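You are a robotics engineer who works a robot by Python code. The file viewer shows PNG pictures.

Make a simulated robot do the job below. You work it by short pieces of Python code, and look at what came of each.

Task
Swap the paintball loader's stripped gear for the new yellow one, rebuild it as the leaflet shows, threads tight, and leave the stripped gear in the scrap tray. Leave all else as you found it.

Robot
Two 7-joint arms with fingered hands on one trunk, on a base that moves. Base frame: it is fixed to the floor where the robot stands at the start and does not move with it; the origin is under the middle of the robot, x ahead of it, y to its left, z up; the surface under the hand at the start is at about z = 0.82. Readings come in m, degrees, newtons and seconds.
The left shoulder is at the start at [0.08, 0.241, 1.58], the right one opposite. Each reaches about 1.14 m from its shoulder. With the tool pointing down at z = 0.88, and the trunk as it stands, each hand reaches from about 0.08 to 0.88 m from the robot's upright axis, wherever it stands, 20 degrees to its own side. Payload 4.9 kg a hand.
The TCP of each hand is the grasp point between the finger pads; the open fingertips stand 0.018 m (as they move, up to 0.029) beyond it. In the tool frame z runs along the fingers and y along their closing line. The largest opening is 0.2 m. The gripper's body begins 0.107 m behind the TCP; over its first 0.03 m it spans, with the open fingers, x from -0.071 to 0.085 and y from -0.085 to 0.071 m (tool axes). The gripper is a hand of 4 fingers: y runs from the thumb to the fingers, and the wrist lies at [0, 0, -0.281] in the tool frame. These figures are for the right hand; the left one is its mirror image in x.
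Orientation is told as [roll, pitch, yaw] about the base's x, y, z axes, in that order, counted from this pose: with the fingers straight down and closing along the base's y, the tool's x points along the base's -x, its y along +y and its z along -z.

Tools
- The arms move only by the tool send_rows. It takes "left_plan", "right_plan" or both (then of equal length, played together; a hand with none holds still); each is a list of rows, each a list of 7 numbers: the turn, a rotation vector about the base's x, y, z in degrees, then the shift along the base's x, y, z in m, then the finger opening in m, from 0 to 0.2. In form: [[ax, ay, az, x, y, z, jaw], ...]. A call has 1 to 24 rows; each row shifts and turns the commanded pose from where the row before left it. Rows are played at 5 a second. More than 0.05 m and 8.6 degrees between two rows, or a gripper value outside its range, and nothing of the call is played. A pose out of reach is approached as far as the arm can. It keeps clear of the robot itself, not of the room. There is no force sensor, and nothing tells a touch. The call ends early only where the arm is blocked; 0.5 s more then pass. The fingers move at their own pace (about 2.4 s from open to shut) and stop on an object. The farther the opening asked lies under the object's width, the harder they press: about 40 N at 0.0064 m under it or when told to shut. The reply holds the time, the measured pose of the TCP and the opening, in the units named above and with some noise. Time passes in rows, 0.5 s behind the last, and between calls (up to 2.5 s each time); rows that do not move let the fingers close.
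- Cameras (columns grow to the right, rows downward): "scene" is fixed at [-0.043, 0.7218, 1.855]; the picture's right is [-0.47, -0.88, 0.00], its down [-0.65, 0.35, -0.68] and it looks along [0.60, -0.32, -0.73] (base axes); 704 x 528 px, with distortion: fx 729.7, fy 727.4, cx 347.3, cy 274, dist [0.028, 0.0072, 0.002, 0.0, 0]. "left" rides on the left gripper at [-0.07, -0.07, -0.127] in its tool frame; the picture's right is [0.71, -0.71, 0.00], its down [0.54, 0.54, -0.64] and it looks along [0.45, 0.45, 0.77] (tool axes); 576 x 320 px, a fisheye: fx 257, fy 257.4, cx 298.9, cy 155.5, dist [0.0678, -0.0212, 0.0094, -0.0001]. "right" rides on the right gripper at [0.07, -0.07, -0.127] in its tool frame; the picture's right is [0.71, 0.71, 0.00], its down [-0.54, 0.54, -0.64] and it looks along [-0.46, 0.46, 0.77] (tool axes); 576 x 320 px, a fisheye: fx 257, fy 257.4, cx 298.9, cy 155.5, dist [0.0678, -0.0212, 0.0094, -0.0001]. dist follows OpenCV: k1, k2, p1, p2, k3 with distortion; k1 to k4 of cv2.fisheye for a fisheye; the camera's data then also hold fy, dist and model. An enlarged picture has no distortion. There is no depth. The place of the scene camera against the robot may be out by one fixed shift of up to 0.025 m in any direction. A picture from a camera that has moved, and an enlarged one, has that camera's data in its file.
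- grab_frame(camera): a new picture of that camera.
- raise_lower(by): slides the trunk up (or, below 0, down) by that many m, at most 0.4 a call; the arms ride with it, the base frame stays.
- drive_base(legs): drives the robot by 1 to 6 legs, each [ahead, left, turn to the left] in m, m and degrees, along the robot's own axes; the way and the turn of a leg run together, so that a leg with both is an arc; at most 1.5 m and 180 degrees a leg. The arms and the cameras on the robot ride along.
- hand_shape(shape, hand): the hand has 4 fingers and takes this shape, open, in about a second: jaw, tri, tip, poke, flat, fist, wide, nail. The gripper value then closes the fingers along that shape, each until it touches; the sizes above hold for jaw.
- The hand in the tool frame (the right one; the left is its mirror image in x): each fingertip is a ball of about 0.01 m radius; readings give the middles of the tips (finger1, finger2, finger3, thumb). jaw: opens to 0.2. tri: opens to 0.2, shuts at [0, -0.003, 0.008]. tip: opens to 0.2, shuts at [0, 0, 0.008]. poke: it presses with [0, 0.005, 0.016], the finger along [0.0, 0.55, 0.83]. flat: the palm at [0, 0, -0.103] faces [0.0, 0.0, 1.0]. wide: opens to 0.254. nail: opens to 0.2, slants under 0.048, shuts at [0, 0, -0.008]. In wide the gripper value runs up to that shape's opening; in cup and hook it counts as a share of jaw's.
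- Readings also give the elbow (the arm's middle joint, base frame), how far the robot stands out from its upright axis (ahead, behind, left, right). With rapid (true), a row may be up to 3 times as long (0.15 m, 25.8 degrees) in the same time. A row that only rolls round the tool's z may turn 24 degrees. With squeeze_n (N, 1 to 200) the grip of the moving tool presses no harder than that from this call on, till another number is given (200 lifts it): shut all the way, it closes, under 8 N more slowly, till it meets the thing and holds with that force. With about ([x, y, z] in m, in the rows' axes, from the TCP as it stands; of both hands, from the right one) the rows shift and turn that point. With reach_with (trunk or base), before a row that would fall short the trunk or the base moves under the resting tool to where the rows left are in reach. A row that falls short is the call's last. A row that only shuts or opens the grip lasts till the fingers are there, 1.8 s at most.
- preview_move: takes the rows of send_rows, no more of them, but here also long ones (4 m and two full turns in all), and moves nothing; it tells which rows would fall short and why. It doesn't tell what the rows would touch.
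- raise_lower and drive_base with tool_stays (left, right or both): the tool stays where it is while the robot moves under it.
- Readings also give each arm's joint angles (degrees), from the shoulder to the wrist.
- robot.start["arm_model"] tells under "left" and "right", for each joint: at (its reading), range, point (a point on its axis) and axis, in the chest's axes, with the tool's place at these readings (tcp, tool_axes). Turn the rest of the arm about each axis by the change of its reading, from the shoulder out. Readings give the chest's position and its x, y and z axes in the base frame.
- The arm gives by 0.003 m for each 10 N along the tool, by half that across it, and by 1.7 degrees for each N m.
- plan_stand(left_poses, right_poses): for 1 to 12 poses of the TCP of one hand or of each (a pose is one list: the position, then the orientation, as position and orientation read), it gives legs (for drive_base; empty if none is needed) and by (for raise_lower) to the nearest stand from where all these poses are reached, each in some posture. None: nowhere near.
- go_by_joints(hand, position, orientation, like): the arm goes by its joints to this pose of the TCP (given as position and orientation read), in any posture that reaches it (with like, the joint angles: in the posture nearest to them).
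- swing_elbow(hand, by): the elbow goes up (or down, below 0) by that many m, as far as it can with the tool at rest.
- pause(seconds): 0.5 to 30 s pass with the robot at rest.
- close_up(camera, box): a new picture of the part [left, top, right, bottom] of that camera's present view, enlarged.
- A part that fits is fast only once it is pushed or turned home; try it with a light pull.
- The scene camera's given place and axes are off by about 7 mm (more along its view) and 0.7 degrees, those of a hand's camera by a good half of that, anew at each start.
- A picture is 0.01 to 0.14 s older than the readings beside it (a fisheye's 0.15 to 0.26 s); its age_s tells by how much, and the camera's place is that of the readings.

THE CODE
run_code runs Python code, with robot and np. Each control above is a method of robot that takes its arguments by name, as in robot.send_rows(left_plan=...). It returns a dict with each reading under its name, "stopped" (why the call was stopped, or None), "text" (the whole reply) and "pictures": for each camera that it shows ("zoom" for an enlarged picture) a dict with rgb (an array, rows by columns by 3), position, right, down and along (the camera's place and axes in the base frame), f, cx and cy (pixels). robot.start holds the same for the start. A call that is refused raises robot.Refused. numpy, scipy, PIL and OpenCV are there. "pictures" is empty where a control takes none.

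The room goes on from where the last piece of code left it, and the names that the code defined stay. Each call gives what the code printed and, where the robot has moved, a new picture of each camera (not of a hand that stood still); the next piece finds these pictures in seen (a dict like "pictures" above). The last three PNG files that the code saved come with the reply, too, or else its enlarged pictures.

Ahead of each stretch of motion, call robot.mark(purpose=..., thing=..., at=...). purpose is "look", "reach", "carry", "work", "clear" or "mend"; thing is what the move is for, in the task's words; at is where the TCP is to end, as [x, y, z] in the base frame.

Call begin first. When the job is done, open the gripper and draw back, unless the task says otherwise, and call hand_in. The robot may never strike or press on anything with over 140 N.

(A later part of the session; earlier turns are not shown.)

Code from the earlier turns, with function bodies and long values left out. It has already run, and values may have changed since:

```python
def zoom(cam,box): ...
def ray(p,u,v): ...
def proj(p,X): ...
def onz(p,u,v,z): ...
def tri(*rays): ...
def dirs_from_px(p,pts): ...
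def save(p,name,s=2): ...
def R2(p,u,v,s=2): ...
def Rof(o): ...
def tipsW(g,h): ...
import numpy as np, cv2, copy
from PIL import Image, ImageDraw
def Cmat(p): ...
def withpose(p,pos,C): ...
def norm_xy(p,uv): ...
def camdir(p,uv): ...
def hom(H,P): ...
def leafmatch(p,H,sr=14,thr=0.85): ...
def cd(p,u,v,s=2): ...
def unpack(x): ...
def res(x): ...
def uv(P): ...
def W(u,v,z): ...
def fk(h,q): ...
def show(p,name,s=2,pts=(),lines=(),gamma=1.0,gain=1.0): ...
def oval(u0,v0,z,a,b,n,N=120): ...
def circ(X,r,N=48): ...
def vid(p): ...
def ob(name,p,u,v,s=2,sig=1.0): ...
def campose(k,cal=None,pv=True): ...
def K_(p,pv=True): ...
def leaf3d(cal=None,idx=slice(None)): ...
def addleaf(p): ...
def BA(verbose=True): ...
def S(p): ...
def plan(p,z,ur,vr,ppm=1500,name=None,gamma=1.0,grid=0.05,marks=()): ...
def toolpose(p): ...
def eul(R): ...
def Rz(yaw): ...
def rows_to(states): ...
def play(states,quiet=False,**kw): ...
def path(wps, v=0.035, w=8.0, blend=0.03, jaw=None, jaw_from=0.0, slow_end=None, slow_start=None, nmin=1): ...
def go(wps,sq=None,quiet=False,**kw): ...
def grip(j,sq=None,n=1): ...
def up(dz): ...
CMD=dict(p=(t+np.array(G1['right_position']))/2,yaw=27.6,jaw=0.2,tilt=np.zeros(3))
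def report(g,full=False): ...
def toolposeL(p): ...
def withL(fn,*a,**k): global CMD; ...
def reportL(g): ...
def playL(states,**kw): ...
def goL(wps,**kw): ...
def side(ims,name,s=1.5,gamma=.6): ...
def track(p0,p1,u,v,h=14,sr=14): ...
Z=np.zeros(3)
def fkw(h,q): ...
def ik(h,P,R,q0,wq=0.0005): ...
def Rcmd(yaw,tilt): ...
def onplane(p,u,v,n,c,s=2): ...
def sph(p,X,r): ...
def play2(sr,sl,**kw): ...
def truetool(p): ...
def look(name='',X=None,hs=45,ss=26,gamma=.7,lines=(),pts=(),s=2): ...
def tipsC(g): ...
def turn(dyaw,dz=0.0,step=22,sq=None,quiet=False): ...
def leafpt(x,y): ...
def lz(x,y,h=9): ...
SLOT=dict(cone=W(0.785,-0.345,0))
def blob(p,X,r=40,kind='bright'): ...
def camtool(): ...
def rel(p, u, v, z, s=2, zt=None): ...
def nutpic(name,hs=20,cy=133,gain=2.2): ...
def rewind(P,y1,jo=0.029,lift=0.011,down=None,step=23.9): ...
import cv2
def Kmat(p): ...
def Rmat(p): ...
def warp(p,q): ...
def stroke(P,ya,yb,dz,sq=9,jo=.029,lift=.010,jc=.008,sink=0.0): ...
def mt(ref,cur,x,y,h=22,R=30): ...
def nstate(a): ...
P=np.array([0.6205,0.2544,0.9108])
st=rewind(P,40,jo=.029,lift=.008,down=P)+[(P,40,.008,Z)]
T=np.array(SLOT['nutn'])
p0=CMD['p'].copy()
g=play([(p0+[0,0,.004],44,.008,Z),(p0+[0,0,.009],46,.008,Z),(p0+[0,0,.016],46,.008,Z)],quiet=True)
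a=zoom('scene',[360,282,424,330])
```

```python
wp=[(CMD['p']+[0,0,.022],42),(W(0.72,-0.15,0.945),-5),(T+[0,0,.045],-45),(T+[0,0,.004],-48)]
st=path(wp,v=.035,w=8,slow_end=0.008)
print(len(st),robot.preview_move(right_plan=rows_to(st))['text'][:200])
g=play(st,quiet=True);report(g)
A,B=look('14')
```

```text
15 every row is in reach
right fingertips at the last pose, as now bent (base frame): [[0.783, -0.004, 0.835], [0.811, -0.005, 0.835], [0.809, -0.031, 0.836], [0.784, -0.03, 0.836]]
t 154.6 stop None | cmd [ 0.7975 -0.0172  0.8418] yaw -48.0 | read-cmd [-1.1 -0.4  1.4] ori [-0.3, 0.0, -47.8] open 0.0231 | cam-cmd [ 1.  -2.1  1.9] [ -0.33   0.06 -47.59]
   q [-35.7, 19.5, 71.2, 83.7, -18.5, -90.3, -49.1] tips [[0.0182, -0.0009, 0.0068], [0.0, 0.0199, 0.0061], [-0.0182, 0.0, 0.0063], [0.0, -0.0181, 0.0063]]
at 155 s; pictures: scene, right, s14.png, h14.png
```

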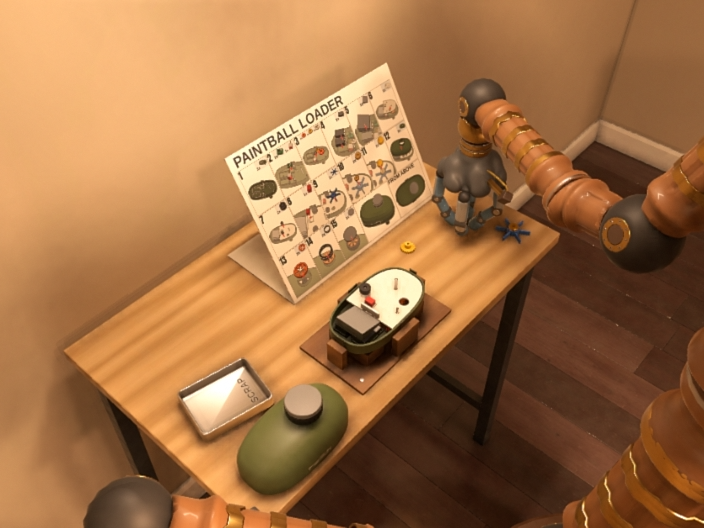

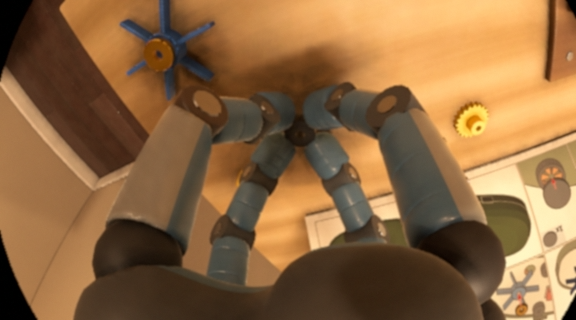

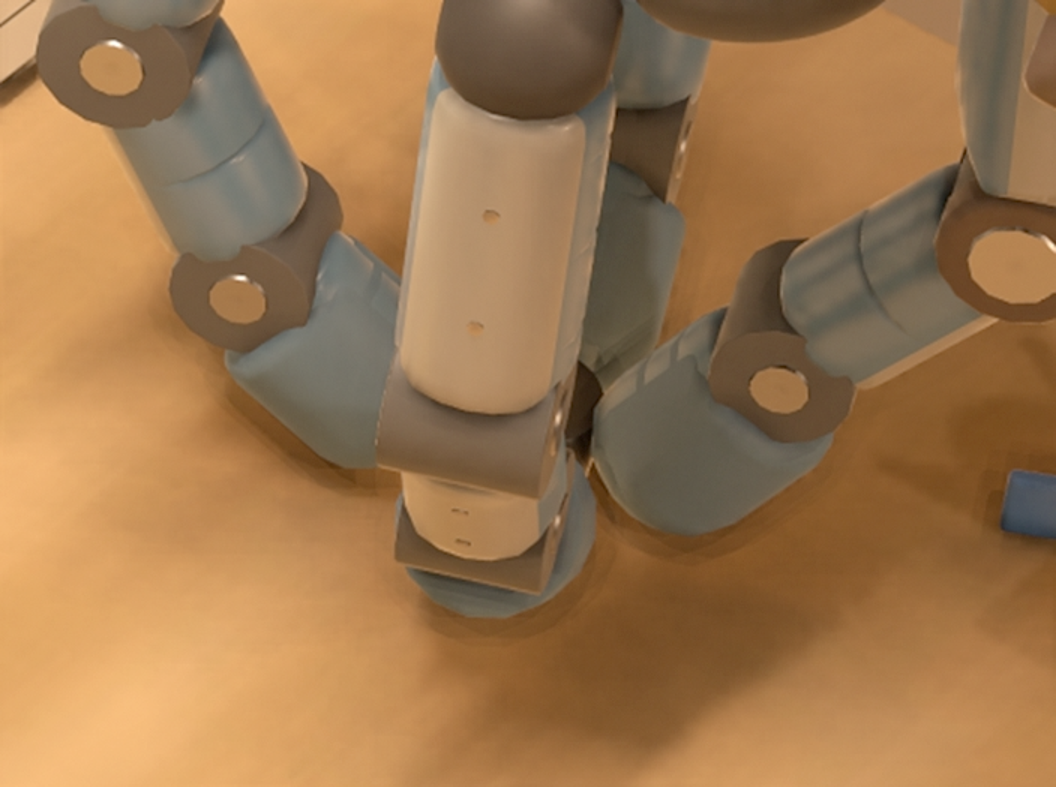

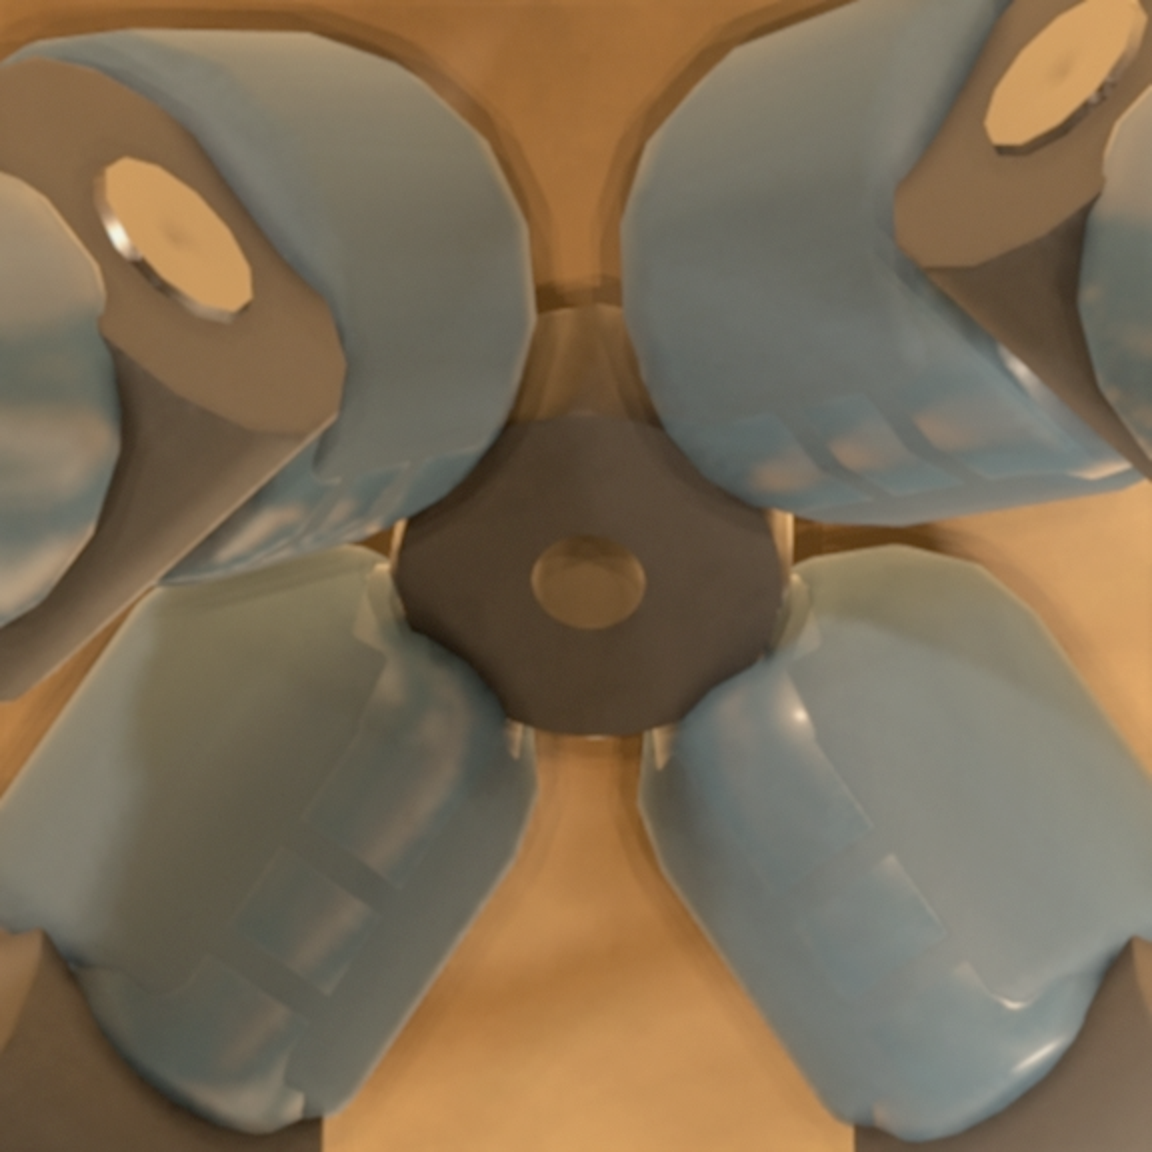

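```python
LD1=zoom('scene',[352,272,416,320]);show(S(LD1),'ld1.png',s=2,gamma=.8)
```

```text
at 155 s; pictures: ld1.png
```

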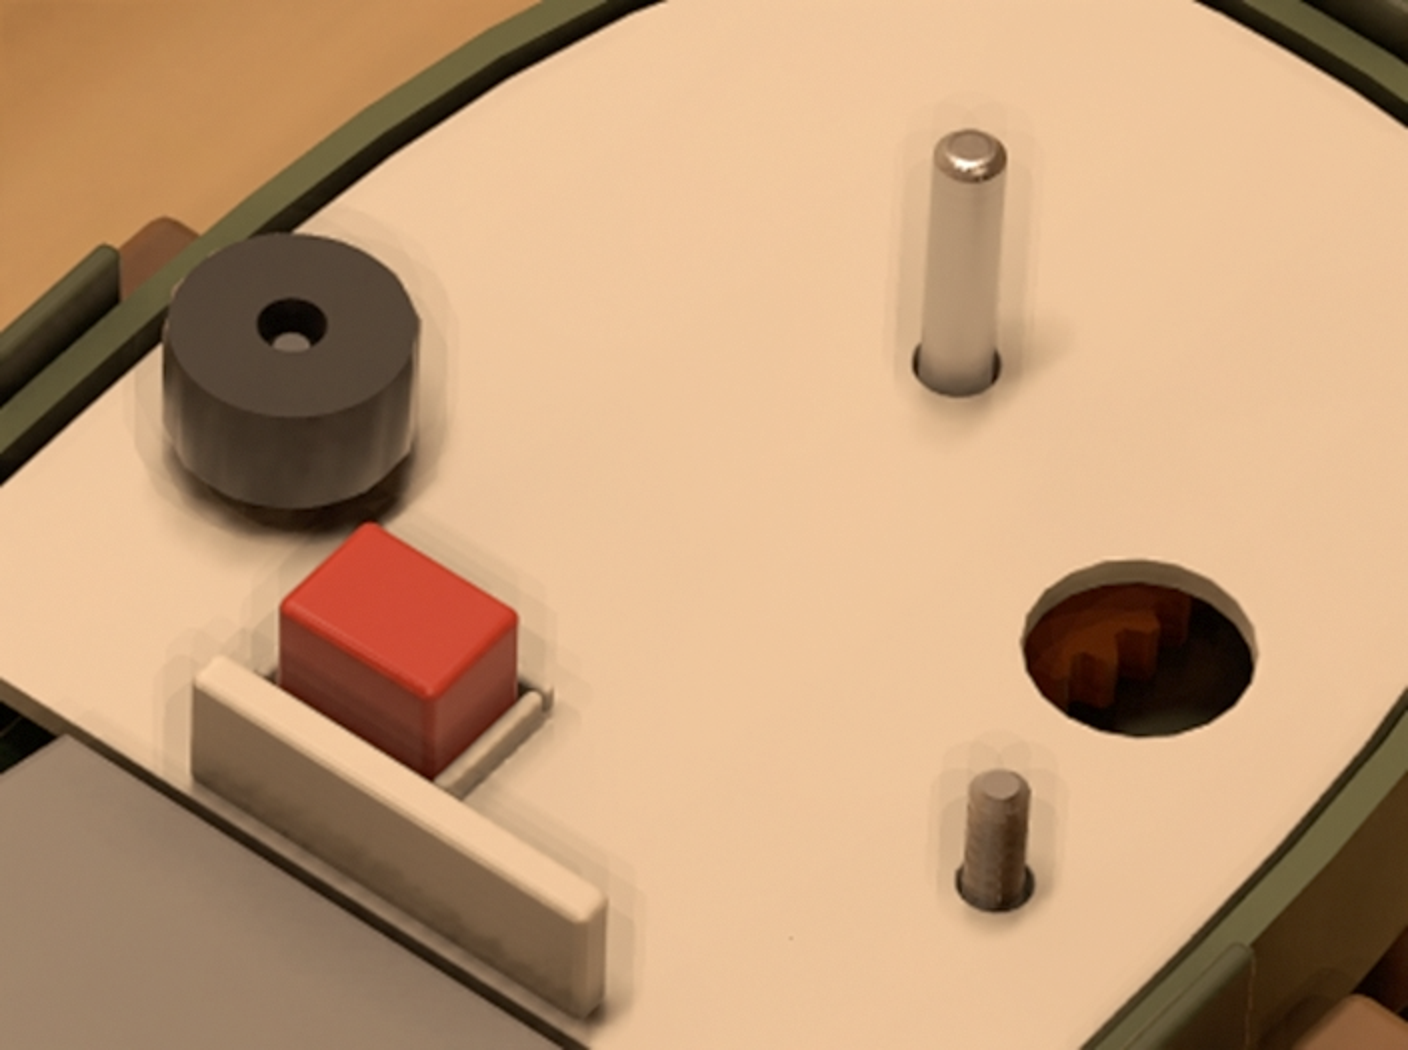

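```python
L=S(LD1)
FN=onz(L,292/2,324/2,0.901);SB=onz(L,995/2,885/2,0.8857);print('far nut',FN,uv(FN),'stud base',SB,uv(SB),'shaft base',uv(onz(L,957/2,367/2,0.8857)))
for z in (0.897,0.898,0.899):print(z,uv(onz(L,1000/2,785/2,z)))
print('block',[uv(onz(L,x/2,y/2,0.8977)) for x,y in ((370,523),(517,616),(430,697),(282,605))])
g=play([(T,-48,.008,Z),(T,-48,.03,Z)],quiet=True);report(g)
NUTN_T=T.copy()
A,B=look('15')
```

```text
far nut [0.6852 0.2795 0.901 ] [0.7393 0.0322 0.901 ] stud base [0.6186 0.253  0.8857] [0.6677 0.0297 0.8857] shaft base [ 0.7048 -0.0109  0.8857]
0.897 [0.6682 0.0292 0.897 ]
0.898 [0.6677 0.0299 0.898 ]
0.899 [0.6672 0.0306 0.899 ]
block [array([0.7226, 0.0419, 0.8977]), array([0.7075, 0.0415, 0.8977]), array([0.7071, 0.0526, 0.8977]), array([0.7221, 0.0531, 0.8977])]
t 156.4 stop None | cmd [ 0.7975 -0.0172  0.8378] yaw -48.0 | read-cmd [-0.8 -0.1  1.3] ori [-0.3, -0.1, -47.8] open 0.0306 | cam-cmd [ 1.1 -0.3  2.7] [ -0.3   -0.11 -47.69]
   q [-35.6, 19.5, 71.1, 83.1, -18.6, -89.7, -49.0] tips [[0.0261, -0.0007, 0.0086], [0.0004, 0.024, 0.0078], [-0.0239, 0.0008, 0.008], [-0.0003, -0.0238, 0.008]]
at 156 s; pictures: scene, right, s15.png, h15.png
```

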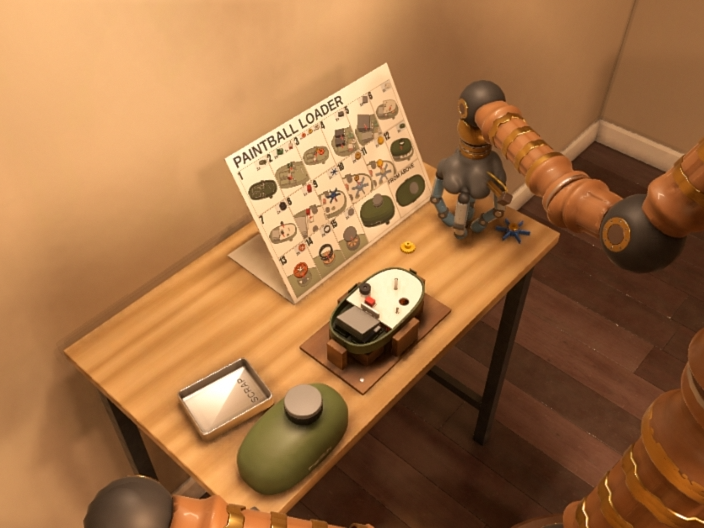

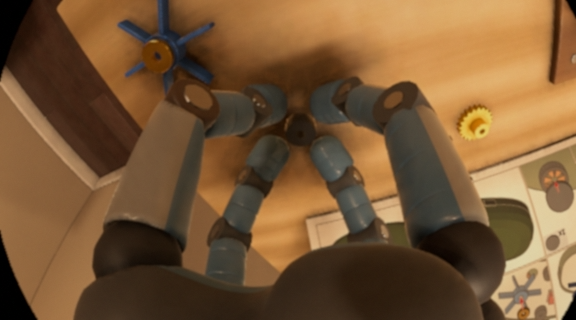

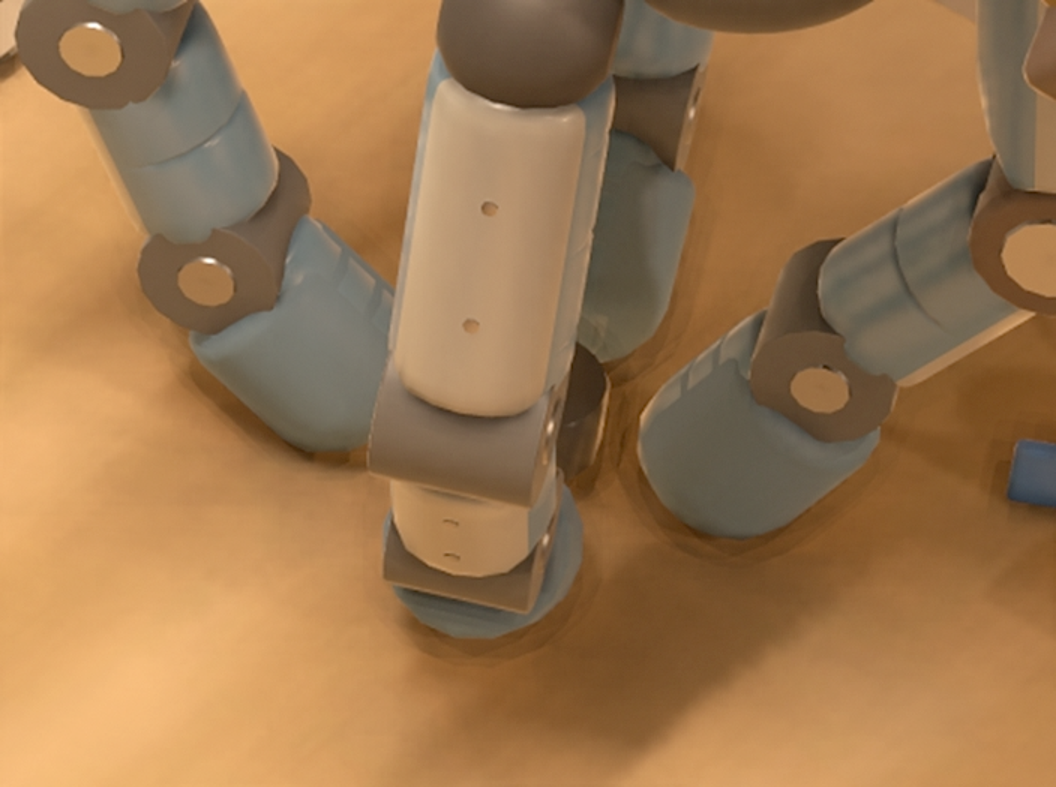

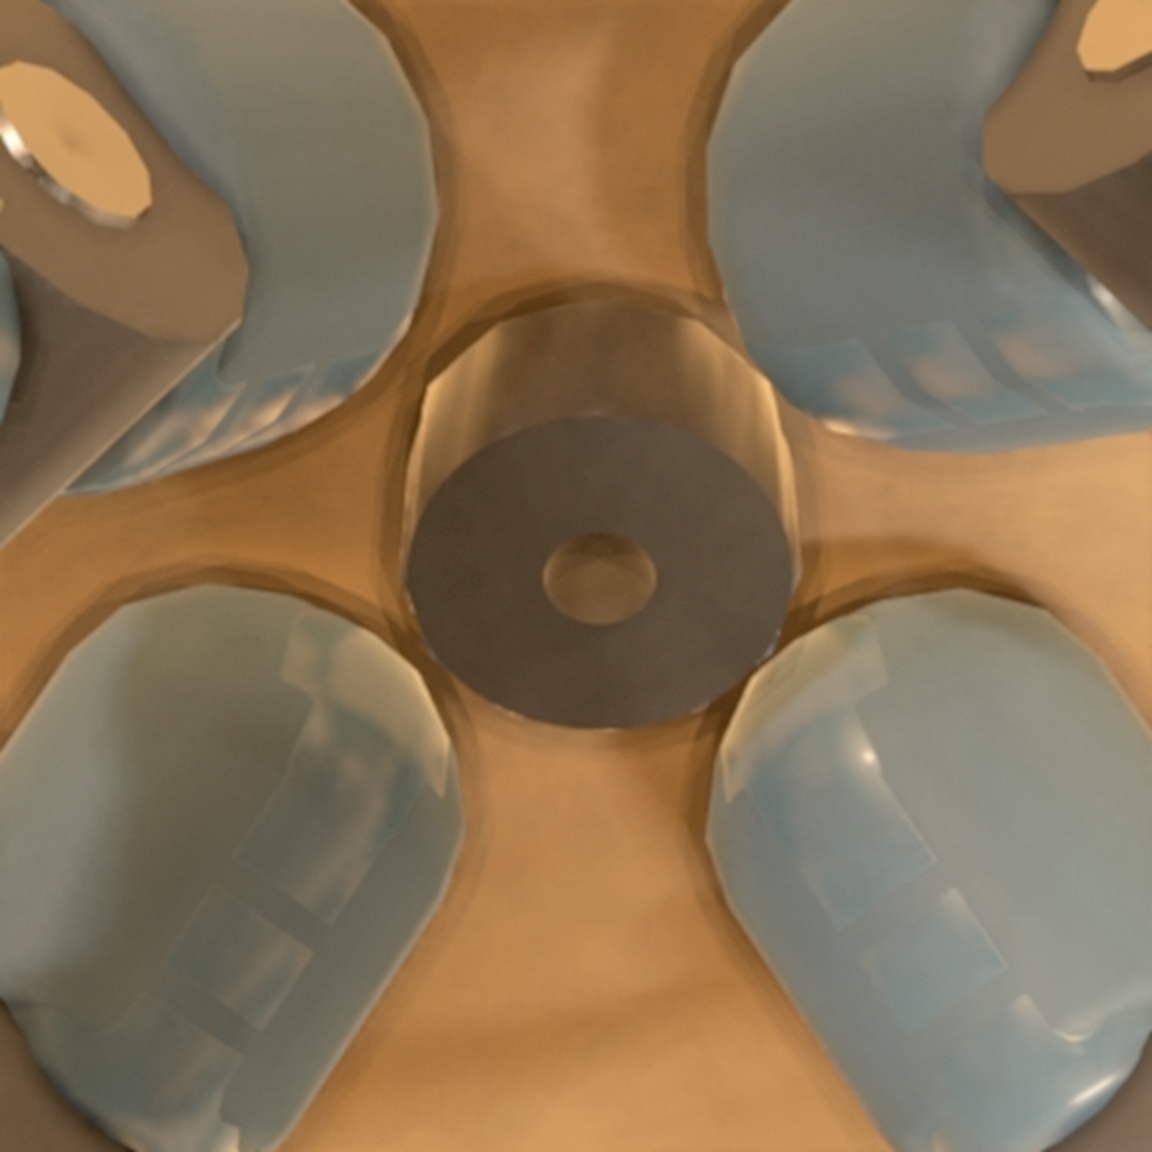

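```python
NUTN_REL=rel(B,600,578,0.8323);print(NUTN_REL*1000);NN_REF=B
PF=np.array([0.6865,0.2803,0.929])
robot.mark(purpose='reach',thing='far thumb nut',at=[float(x) for x in PF])
wp=[(T+[0,0,.04],-52),(W(0.745,-0.15,0.945),-100),(PF+[0,0,.02],-160),(PF,-168)]
st=path(wp,v=.032,w=8.3,slow_end=0.008,jaw=0.004,jaw_from=.25)
print(len(st),[round(s[2],3) for s in st],robot.preview_move(right_plan=rows_to(st))['text'][:200])
g=play(st,quiet=True);report(g)
A,B=look('16',X=FN)
```

```text
[-0.9175  0.5706 -0.    ]
17 [0.03, 0.03, 0.03, 0.03, 0.004, 0.004, 0.004, 0.004, 0.004, 0.004, 0.004, 0.004, 0.004, 0.004, 0.004, 0.004, 0.004] every row is in reach
right fingertips at the last pose, as now bent (base frame): [[0.71, 0.285, 0.921], [0.691, 0.256, 0.921], [0.663, 0.275, 0.921], [0.681, 0.303, 0.921]]
t 160.8 stop None | cmd [0.6865 0.2803 0.929 ] yaw -168.0 | read-cmd [-1.2 -0.1 -0.4] ori [0.0, 0.0, -167.8] open 0.0042 | cam-cmd [0.  0.2 0.7] [  -0.08   -0.11 -167.72]
   q [-68.8, 49.4, 97.5, 89.0, -49.0, -83.5, 80.2] tips [[0.013, -0.0004, 0.0082], [-0.0001, 0.0125, 0.0086], [-0.0122, -0.0006, 0.0093], [0.0002, -0.0116, 0.0095]]
at 161 s; pictures: scene, right, s16.png, h16.png
```

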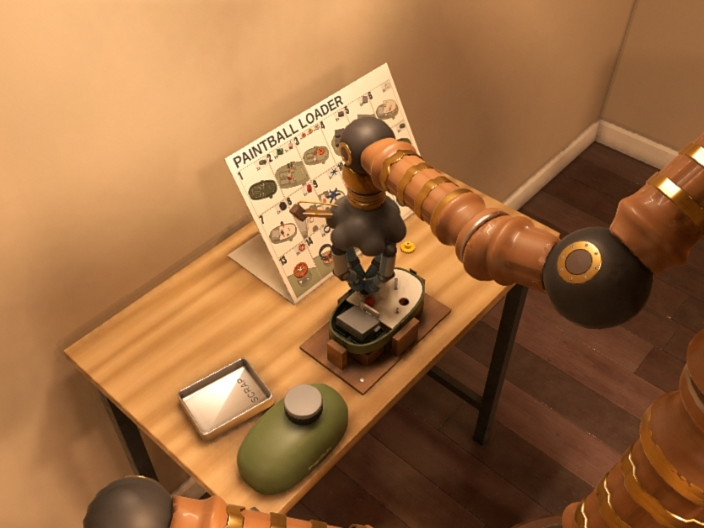

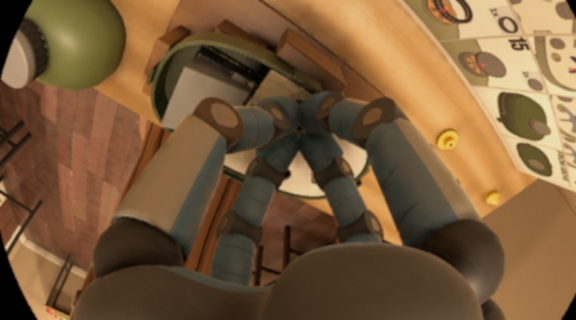

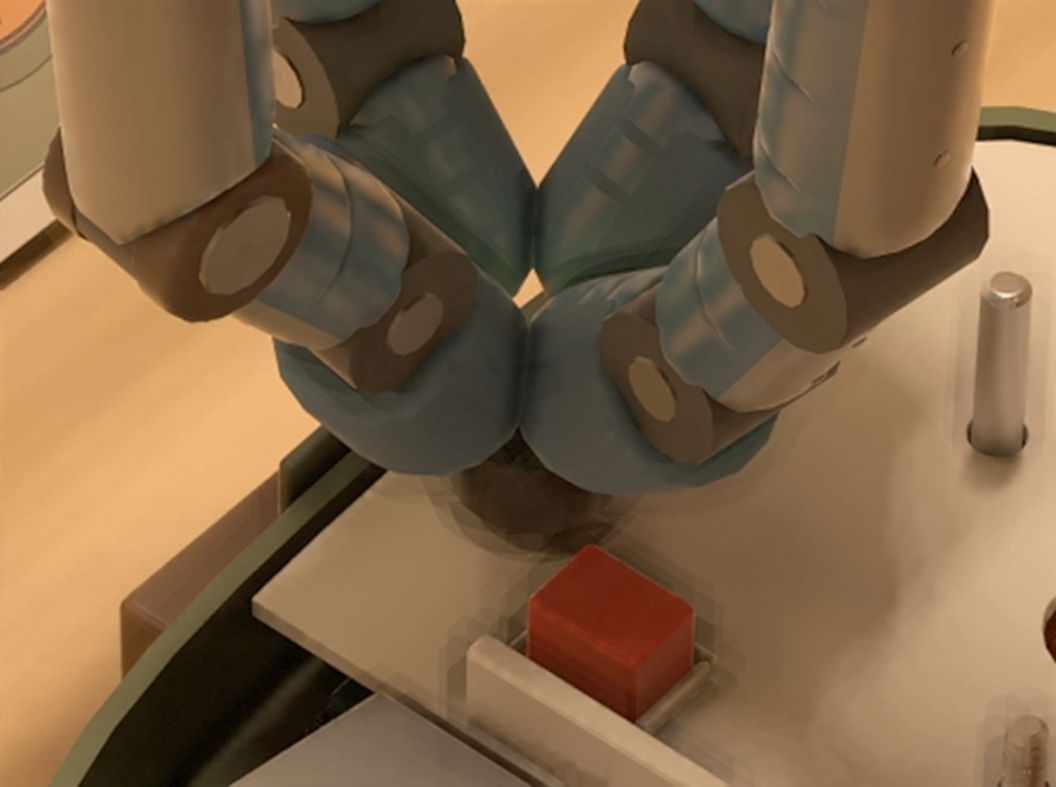

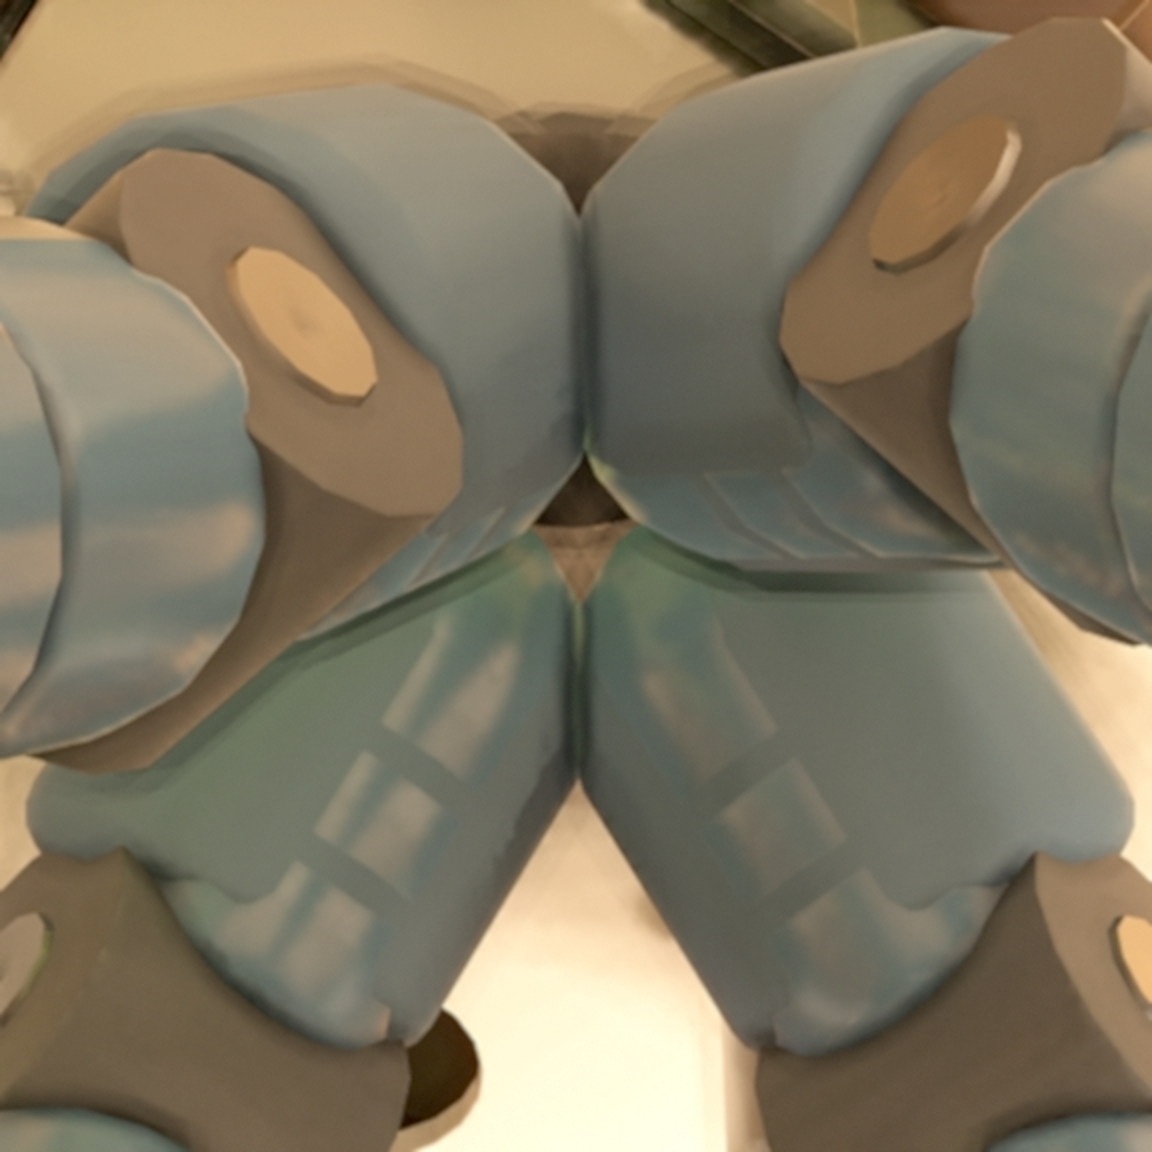

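```python
BOXF=[332,268,396,316]
F0=warp(LD1,zoom('scene',BOXF))
robot.mark(purpose='work',thing='far thumb nut',at=[float(PF[0]),float(PF[1]),0.9165])
xy=PF[:2]
def Pz(z,xy_=None): return np.array([*(xy if xy_ is None else xy_),z])
st=[(Pz(.929),y,.004,Z) for y in (-190,-212,-232)]+[(Pz(.922),-237,.004,Z),(Pz(.919),-237,.004,Z),(Pz(.9165),-237,.004,Z)]
g=play(st,quiet=True);report(g)
F1=zoom('scene',BOXF);show(S(F1),'f1.png',s=1.5,gamma=.6)
B=zoom('right',[254,75,344,165]);show(K_(B),'h17.png',s=1.5,gamma=.6)
```

```text
t 162.2 stop None | cmd [0.6865 0.2803 0.9165] yaw -237.0 | read-cmd [-2.4 -0.7  4.7] ori [0.0, -0.2, 123.0] open 0.0044 | cam-cmd [-2.2  0.6  5.5] [  0.01  -0.17 123.05]
   q [-65.4, 60.1, 108.7, 88.0, -58.9, -72.9, 142.2] tips [[0.013, -0.0004, 0.0082], [-0.0005, 0.0111, 0.0068], [-0.0122, -0.0006, 0.0093], [0.0002, -0.0116, 0.0095]]
at 162 s; pictures: scene, right, f1.png, h17.png
```

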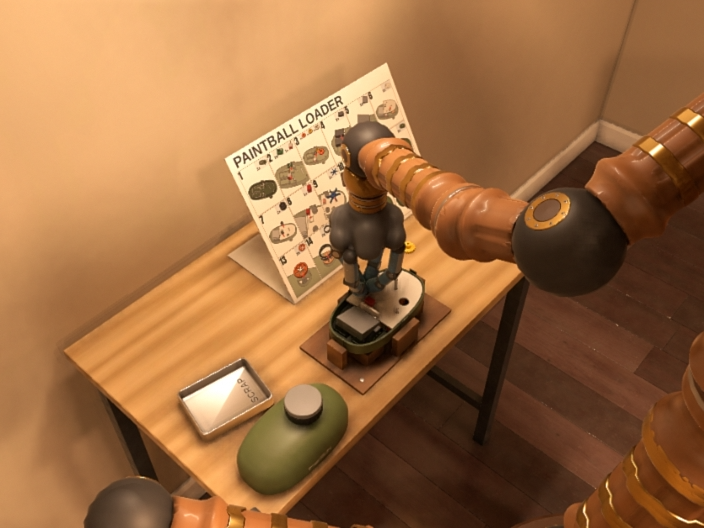

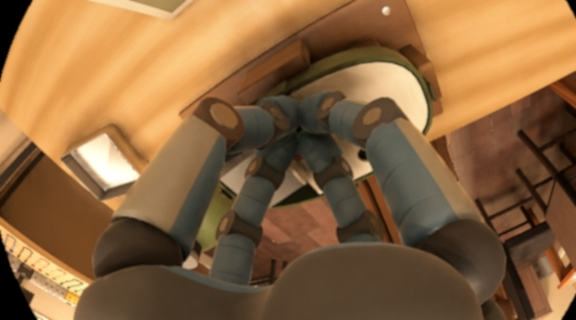

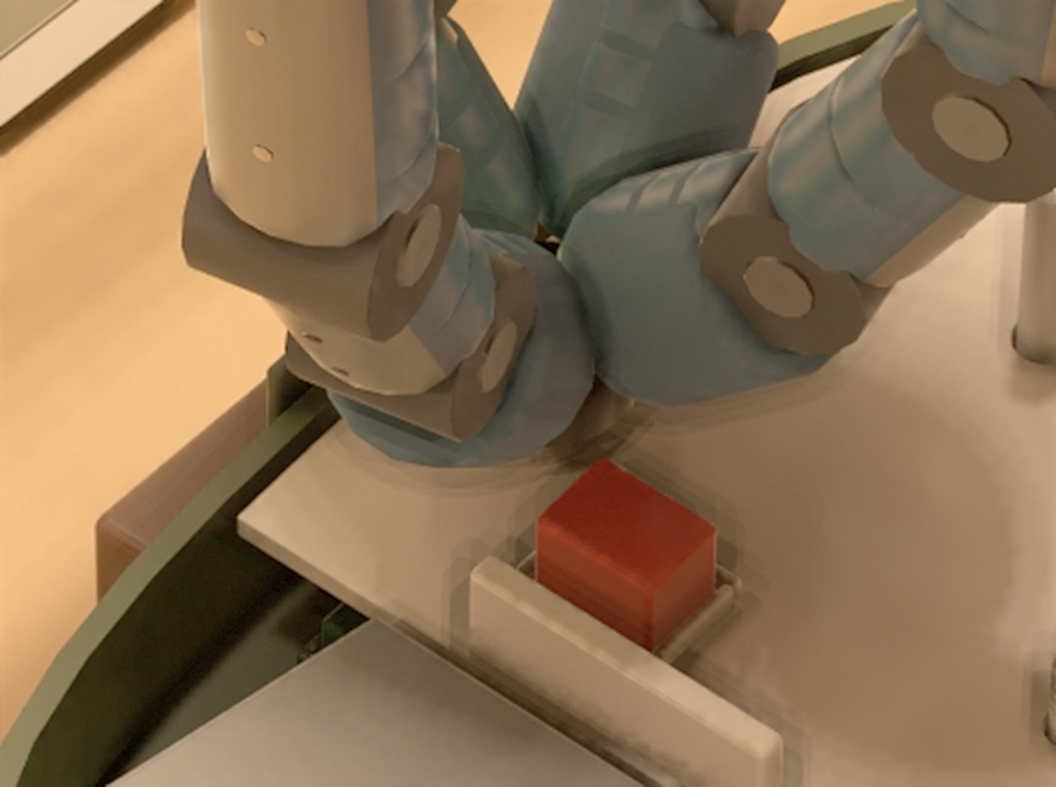

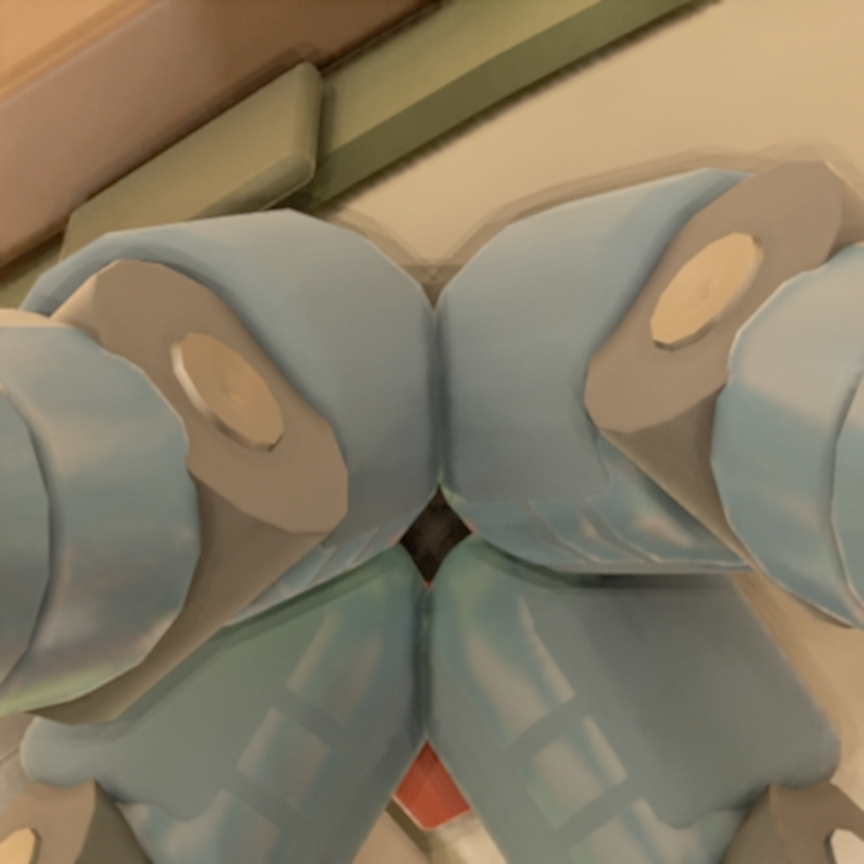

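```python
st=[(CMD['p'],CMD['yaw']+355*k/16,CMD['jaw'],Z) for k in range(1,17)]
print(robot.preview_move(right_plan=rows_to(st))['text'][:200])
g=turn(355,dz=0.0006,step=22.5,quiet=True);report(g)
F2=zoom('scene',BOXF);show(S(F2),'f2.png',s=1.5,gamma=.6)
```

```text
every row is in reach
right fingertips at the last pose, as now bent (base frame): [[0.692, 0.268, 0.907], [0.676, 0.274, 0.909], [0.68, 0.291, 0.907], [0.697, 0.285, 0.907]]
t 166.1 stop None | cmd [0.6865 0.2803 0.9171] yaw 118.0 | read-cmd [-1.  -0.4  4.1] ori [0.4, 0.0, 117.5] open 0.0040 | cam-cmd [-1.8  1.1  3.8] [  0.24   0.   117.64]
   q [-42.1, 16.8, 33.5, 87.5, -9.3, -101.7, -172.0] tips [[0.0136, -0.0013, 0.0082], [-0.0029, 0.013, 0.0091], [-0.0127, -0.0015, 0.0092], [-0.0007, -0.0126, 0.0092]]
at 166 s; pictures: scene, right, f2.png
```

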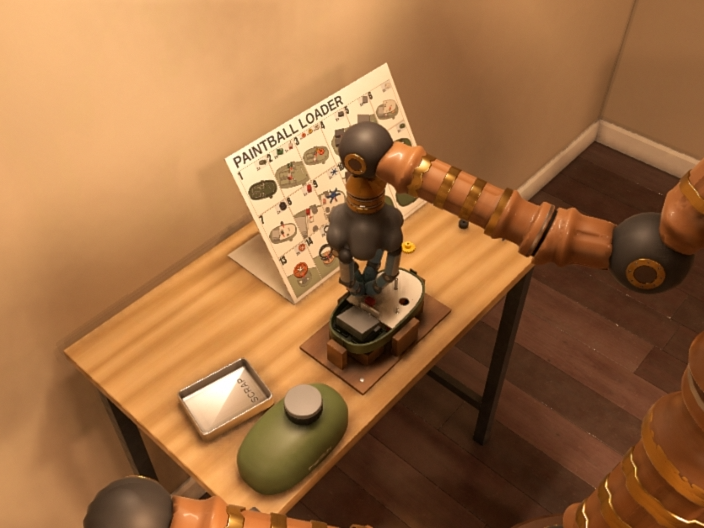

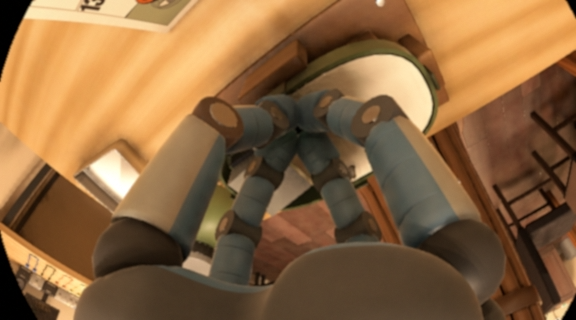

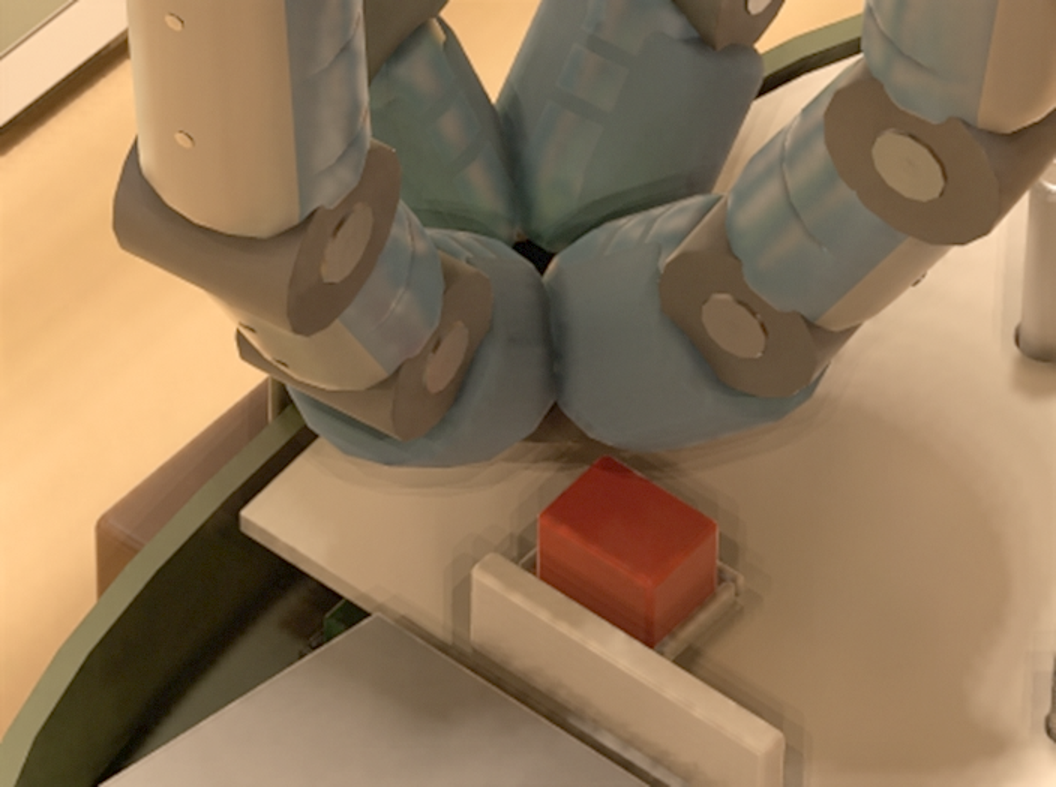

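```python
A16=A
def spin_back(y1,ztop,step=23.9):
    p0,y0=CMD['p'].copy(),CMD['yaw'];sg=np.sign(y1-y0);top=Pz(ztop);n=int(np.ceil(abs(y1-y0)/step))
    return [(top,y0,CMD['jaw'],Z)]+[(top,y0+(y1-y0)*k/n,CMD['jaw'],Z) for k in range(1,n+1)]
g=play(spin_back(-168,.929),quiet=True);report(g)
A,B=look('18',X=FN,gamma=.5)
show(S(A16),'s16.png',s=1.5,gamma=.5)
```

```text
t 169.3 stop None | cmd [0.6865 0.2803 0.929 ] yaw -168.0 | read-cmd [-0.2 -0.7 -1.8] ori [-0.4, -0.1, -168.1] open 0.0034 | cam-cmd [ 1.  -1.5 -0.1] [  -0.39   -0.16 -168.21]
   q [-69.4, 44.1, 92.6, 89.0, -43.5, -87.5, 84.1] tips [[0.0129, 0.0002, 0.0083], [0.0002, 0.0129, 0.0082], [-0.013, 0.0003, 0.0077], [-0.0007, -0.0126, 0.0092]]
at 169 s; pictures: scene, right, s18.png, h18.png, s16.png
```

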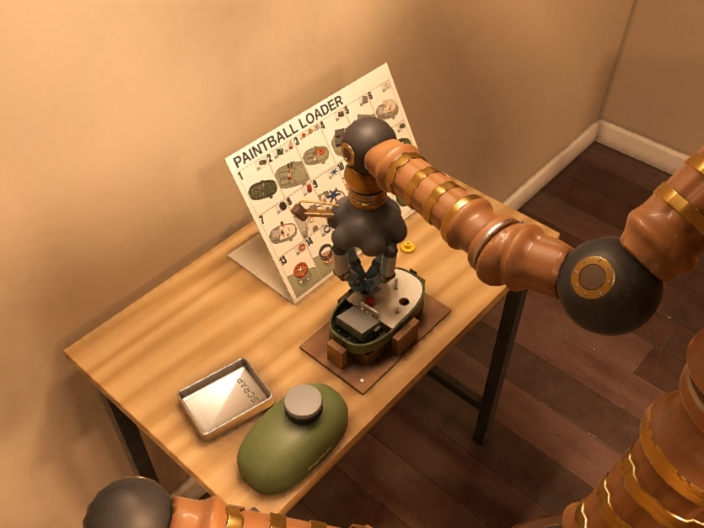

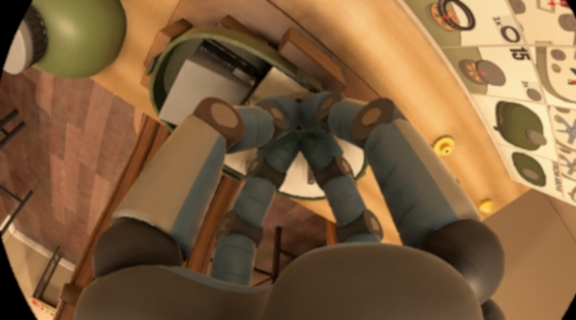

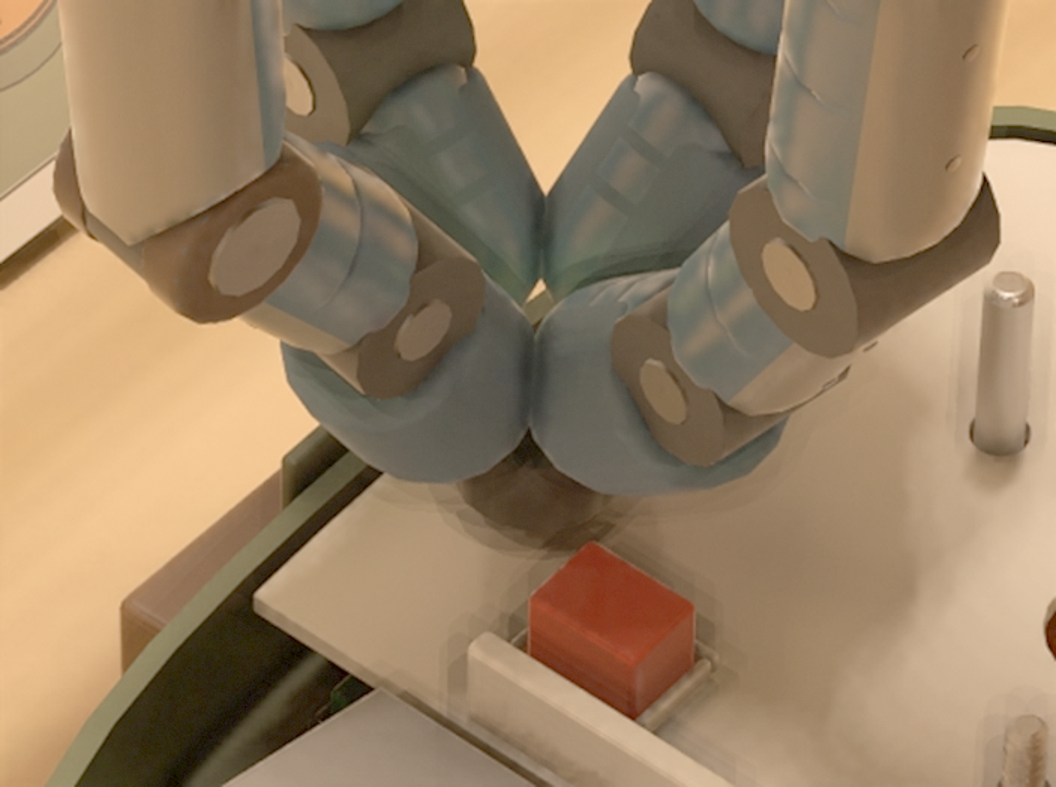

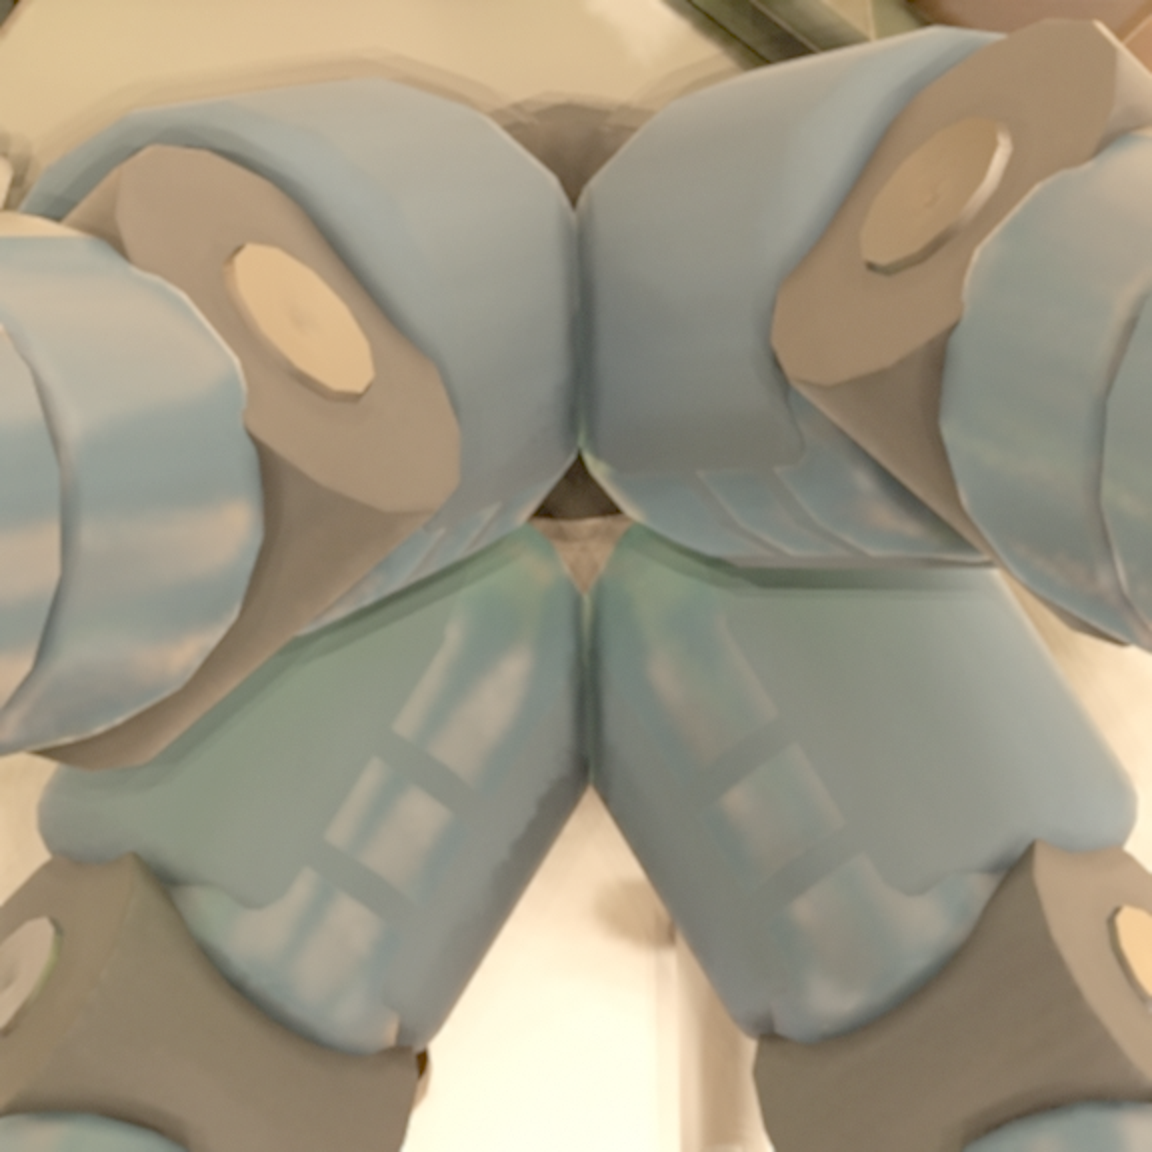

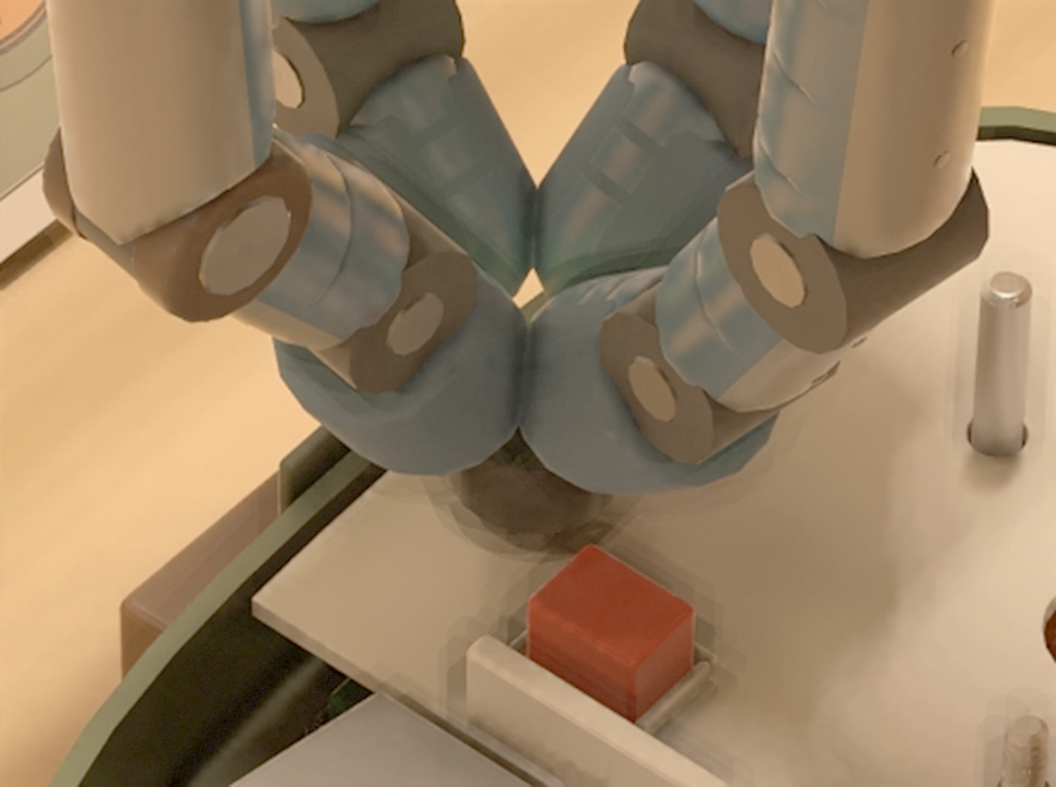

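```python
A18=A
def crop(p,x0,y0,x1,y1,s=4,lo=None,hi=None):
    a=p['rgb'][int(y0/1.5):int(y1/1.5),int(x0/1.5):int(x1/1.5)].astype(float)
    lo=np.percentile(a,1) if lo is None else lo;hi=np.percentile(a,60) if hi is None else hi
    a=np.clip((a-lo)/(hi-lo),0,1)**.7*255
    return cv2.resize(a.astype(np.uint8),None,fx=s,fy=s,interpolation=cv2.INTER_CUBIC)
Image.fromarray(np.hstack([crop(A16,435,420,645,600,s=5),crop(A18,435,420,645,600,s=5)])).save('cmp.png')
print(mt(A16,A18,610,620),mt(A16,A18,530,525,h=14,R=8),mt(A16,A18,265,605))
```

```text
[-4.9496 -5.7434  0.8956] [-1.2725 -2.8182  0.8354] [ 1.819  -3.8365  0.9932]
at 169 s; pictures: cmp.png
```

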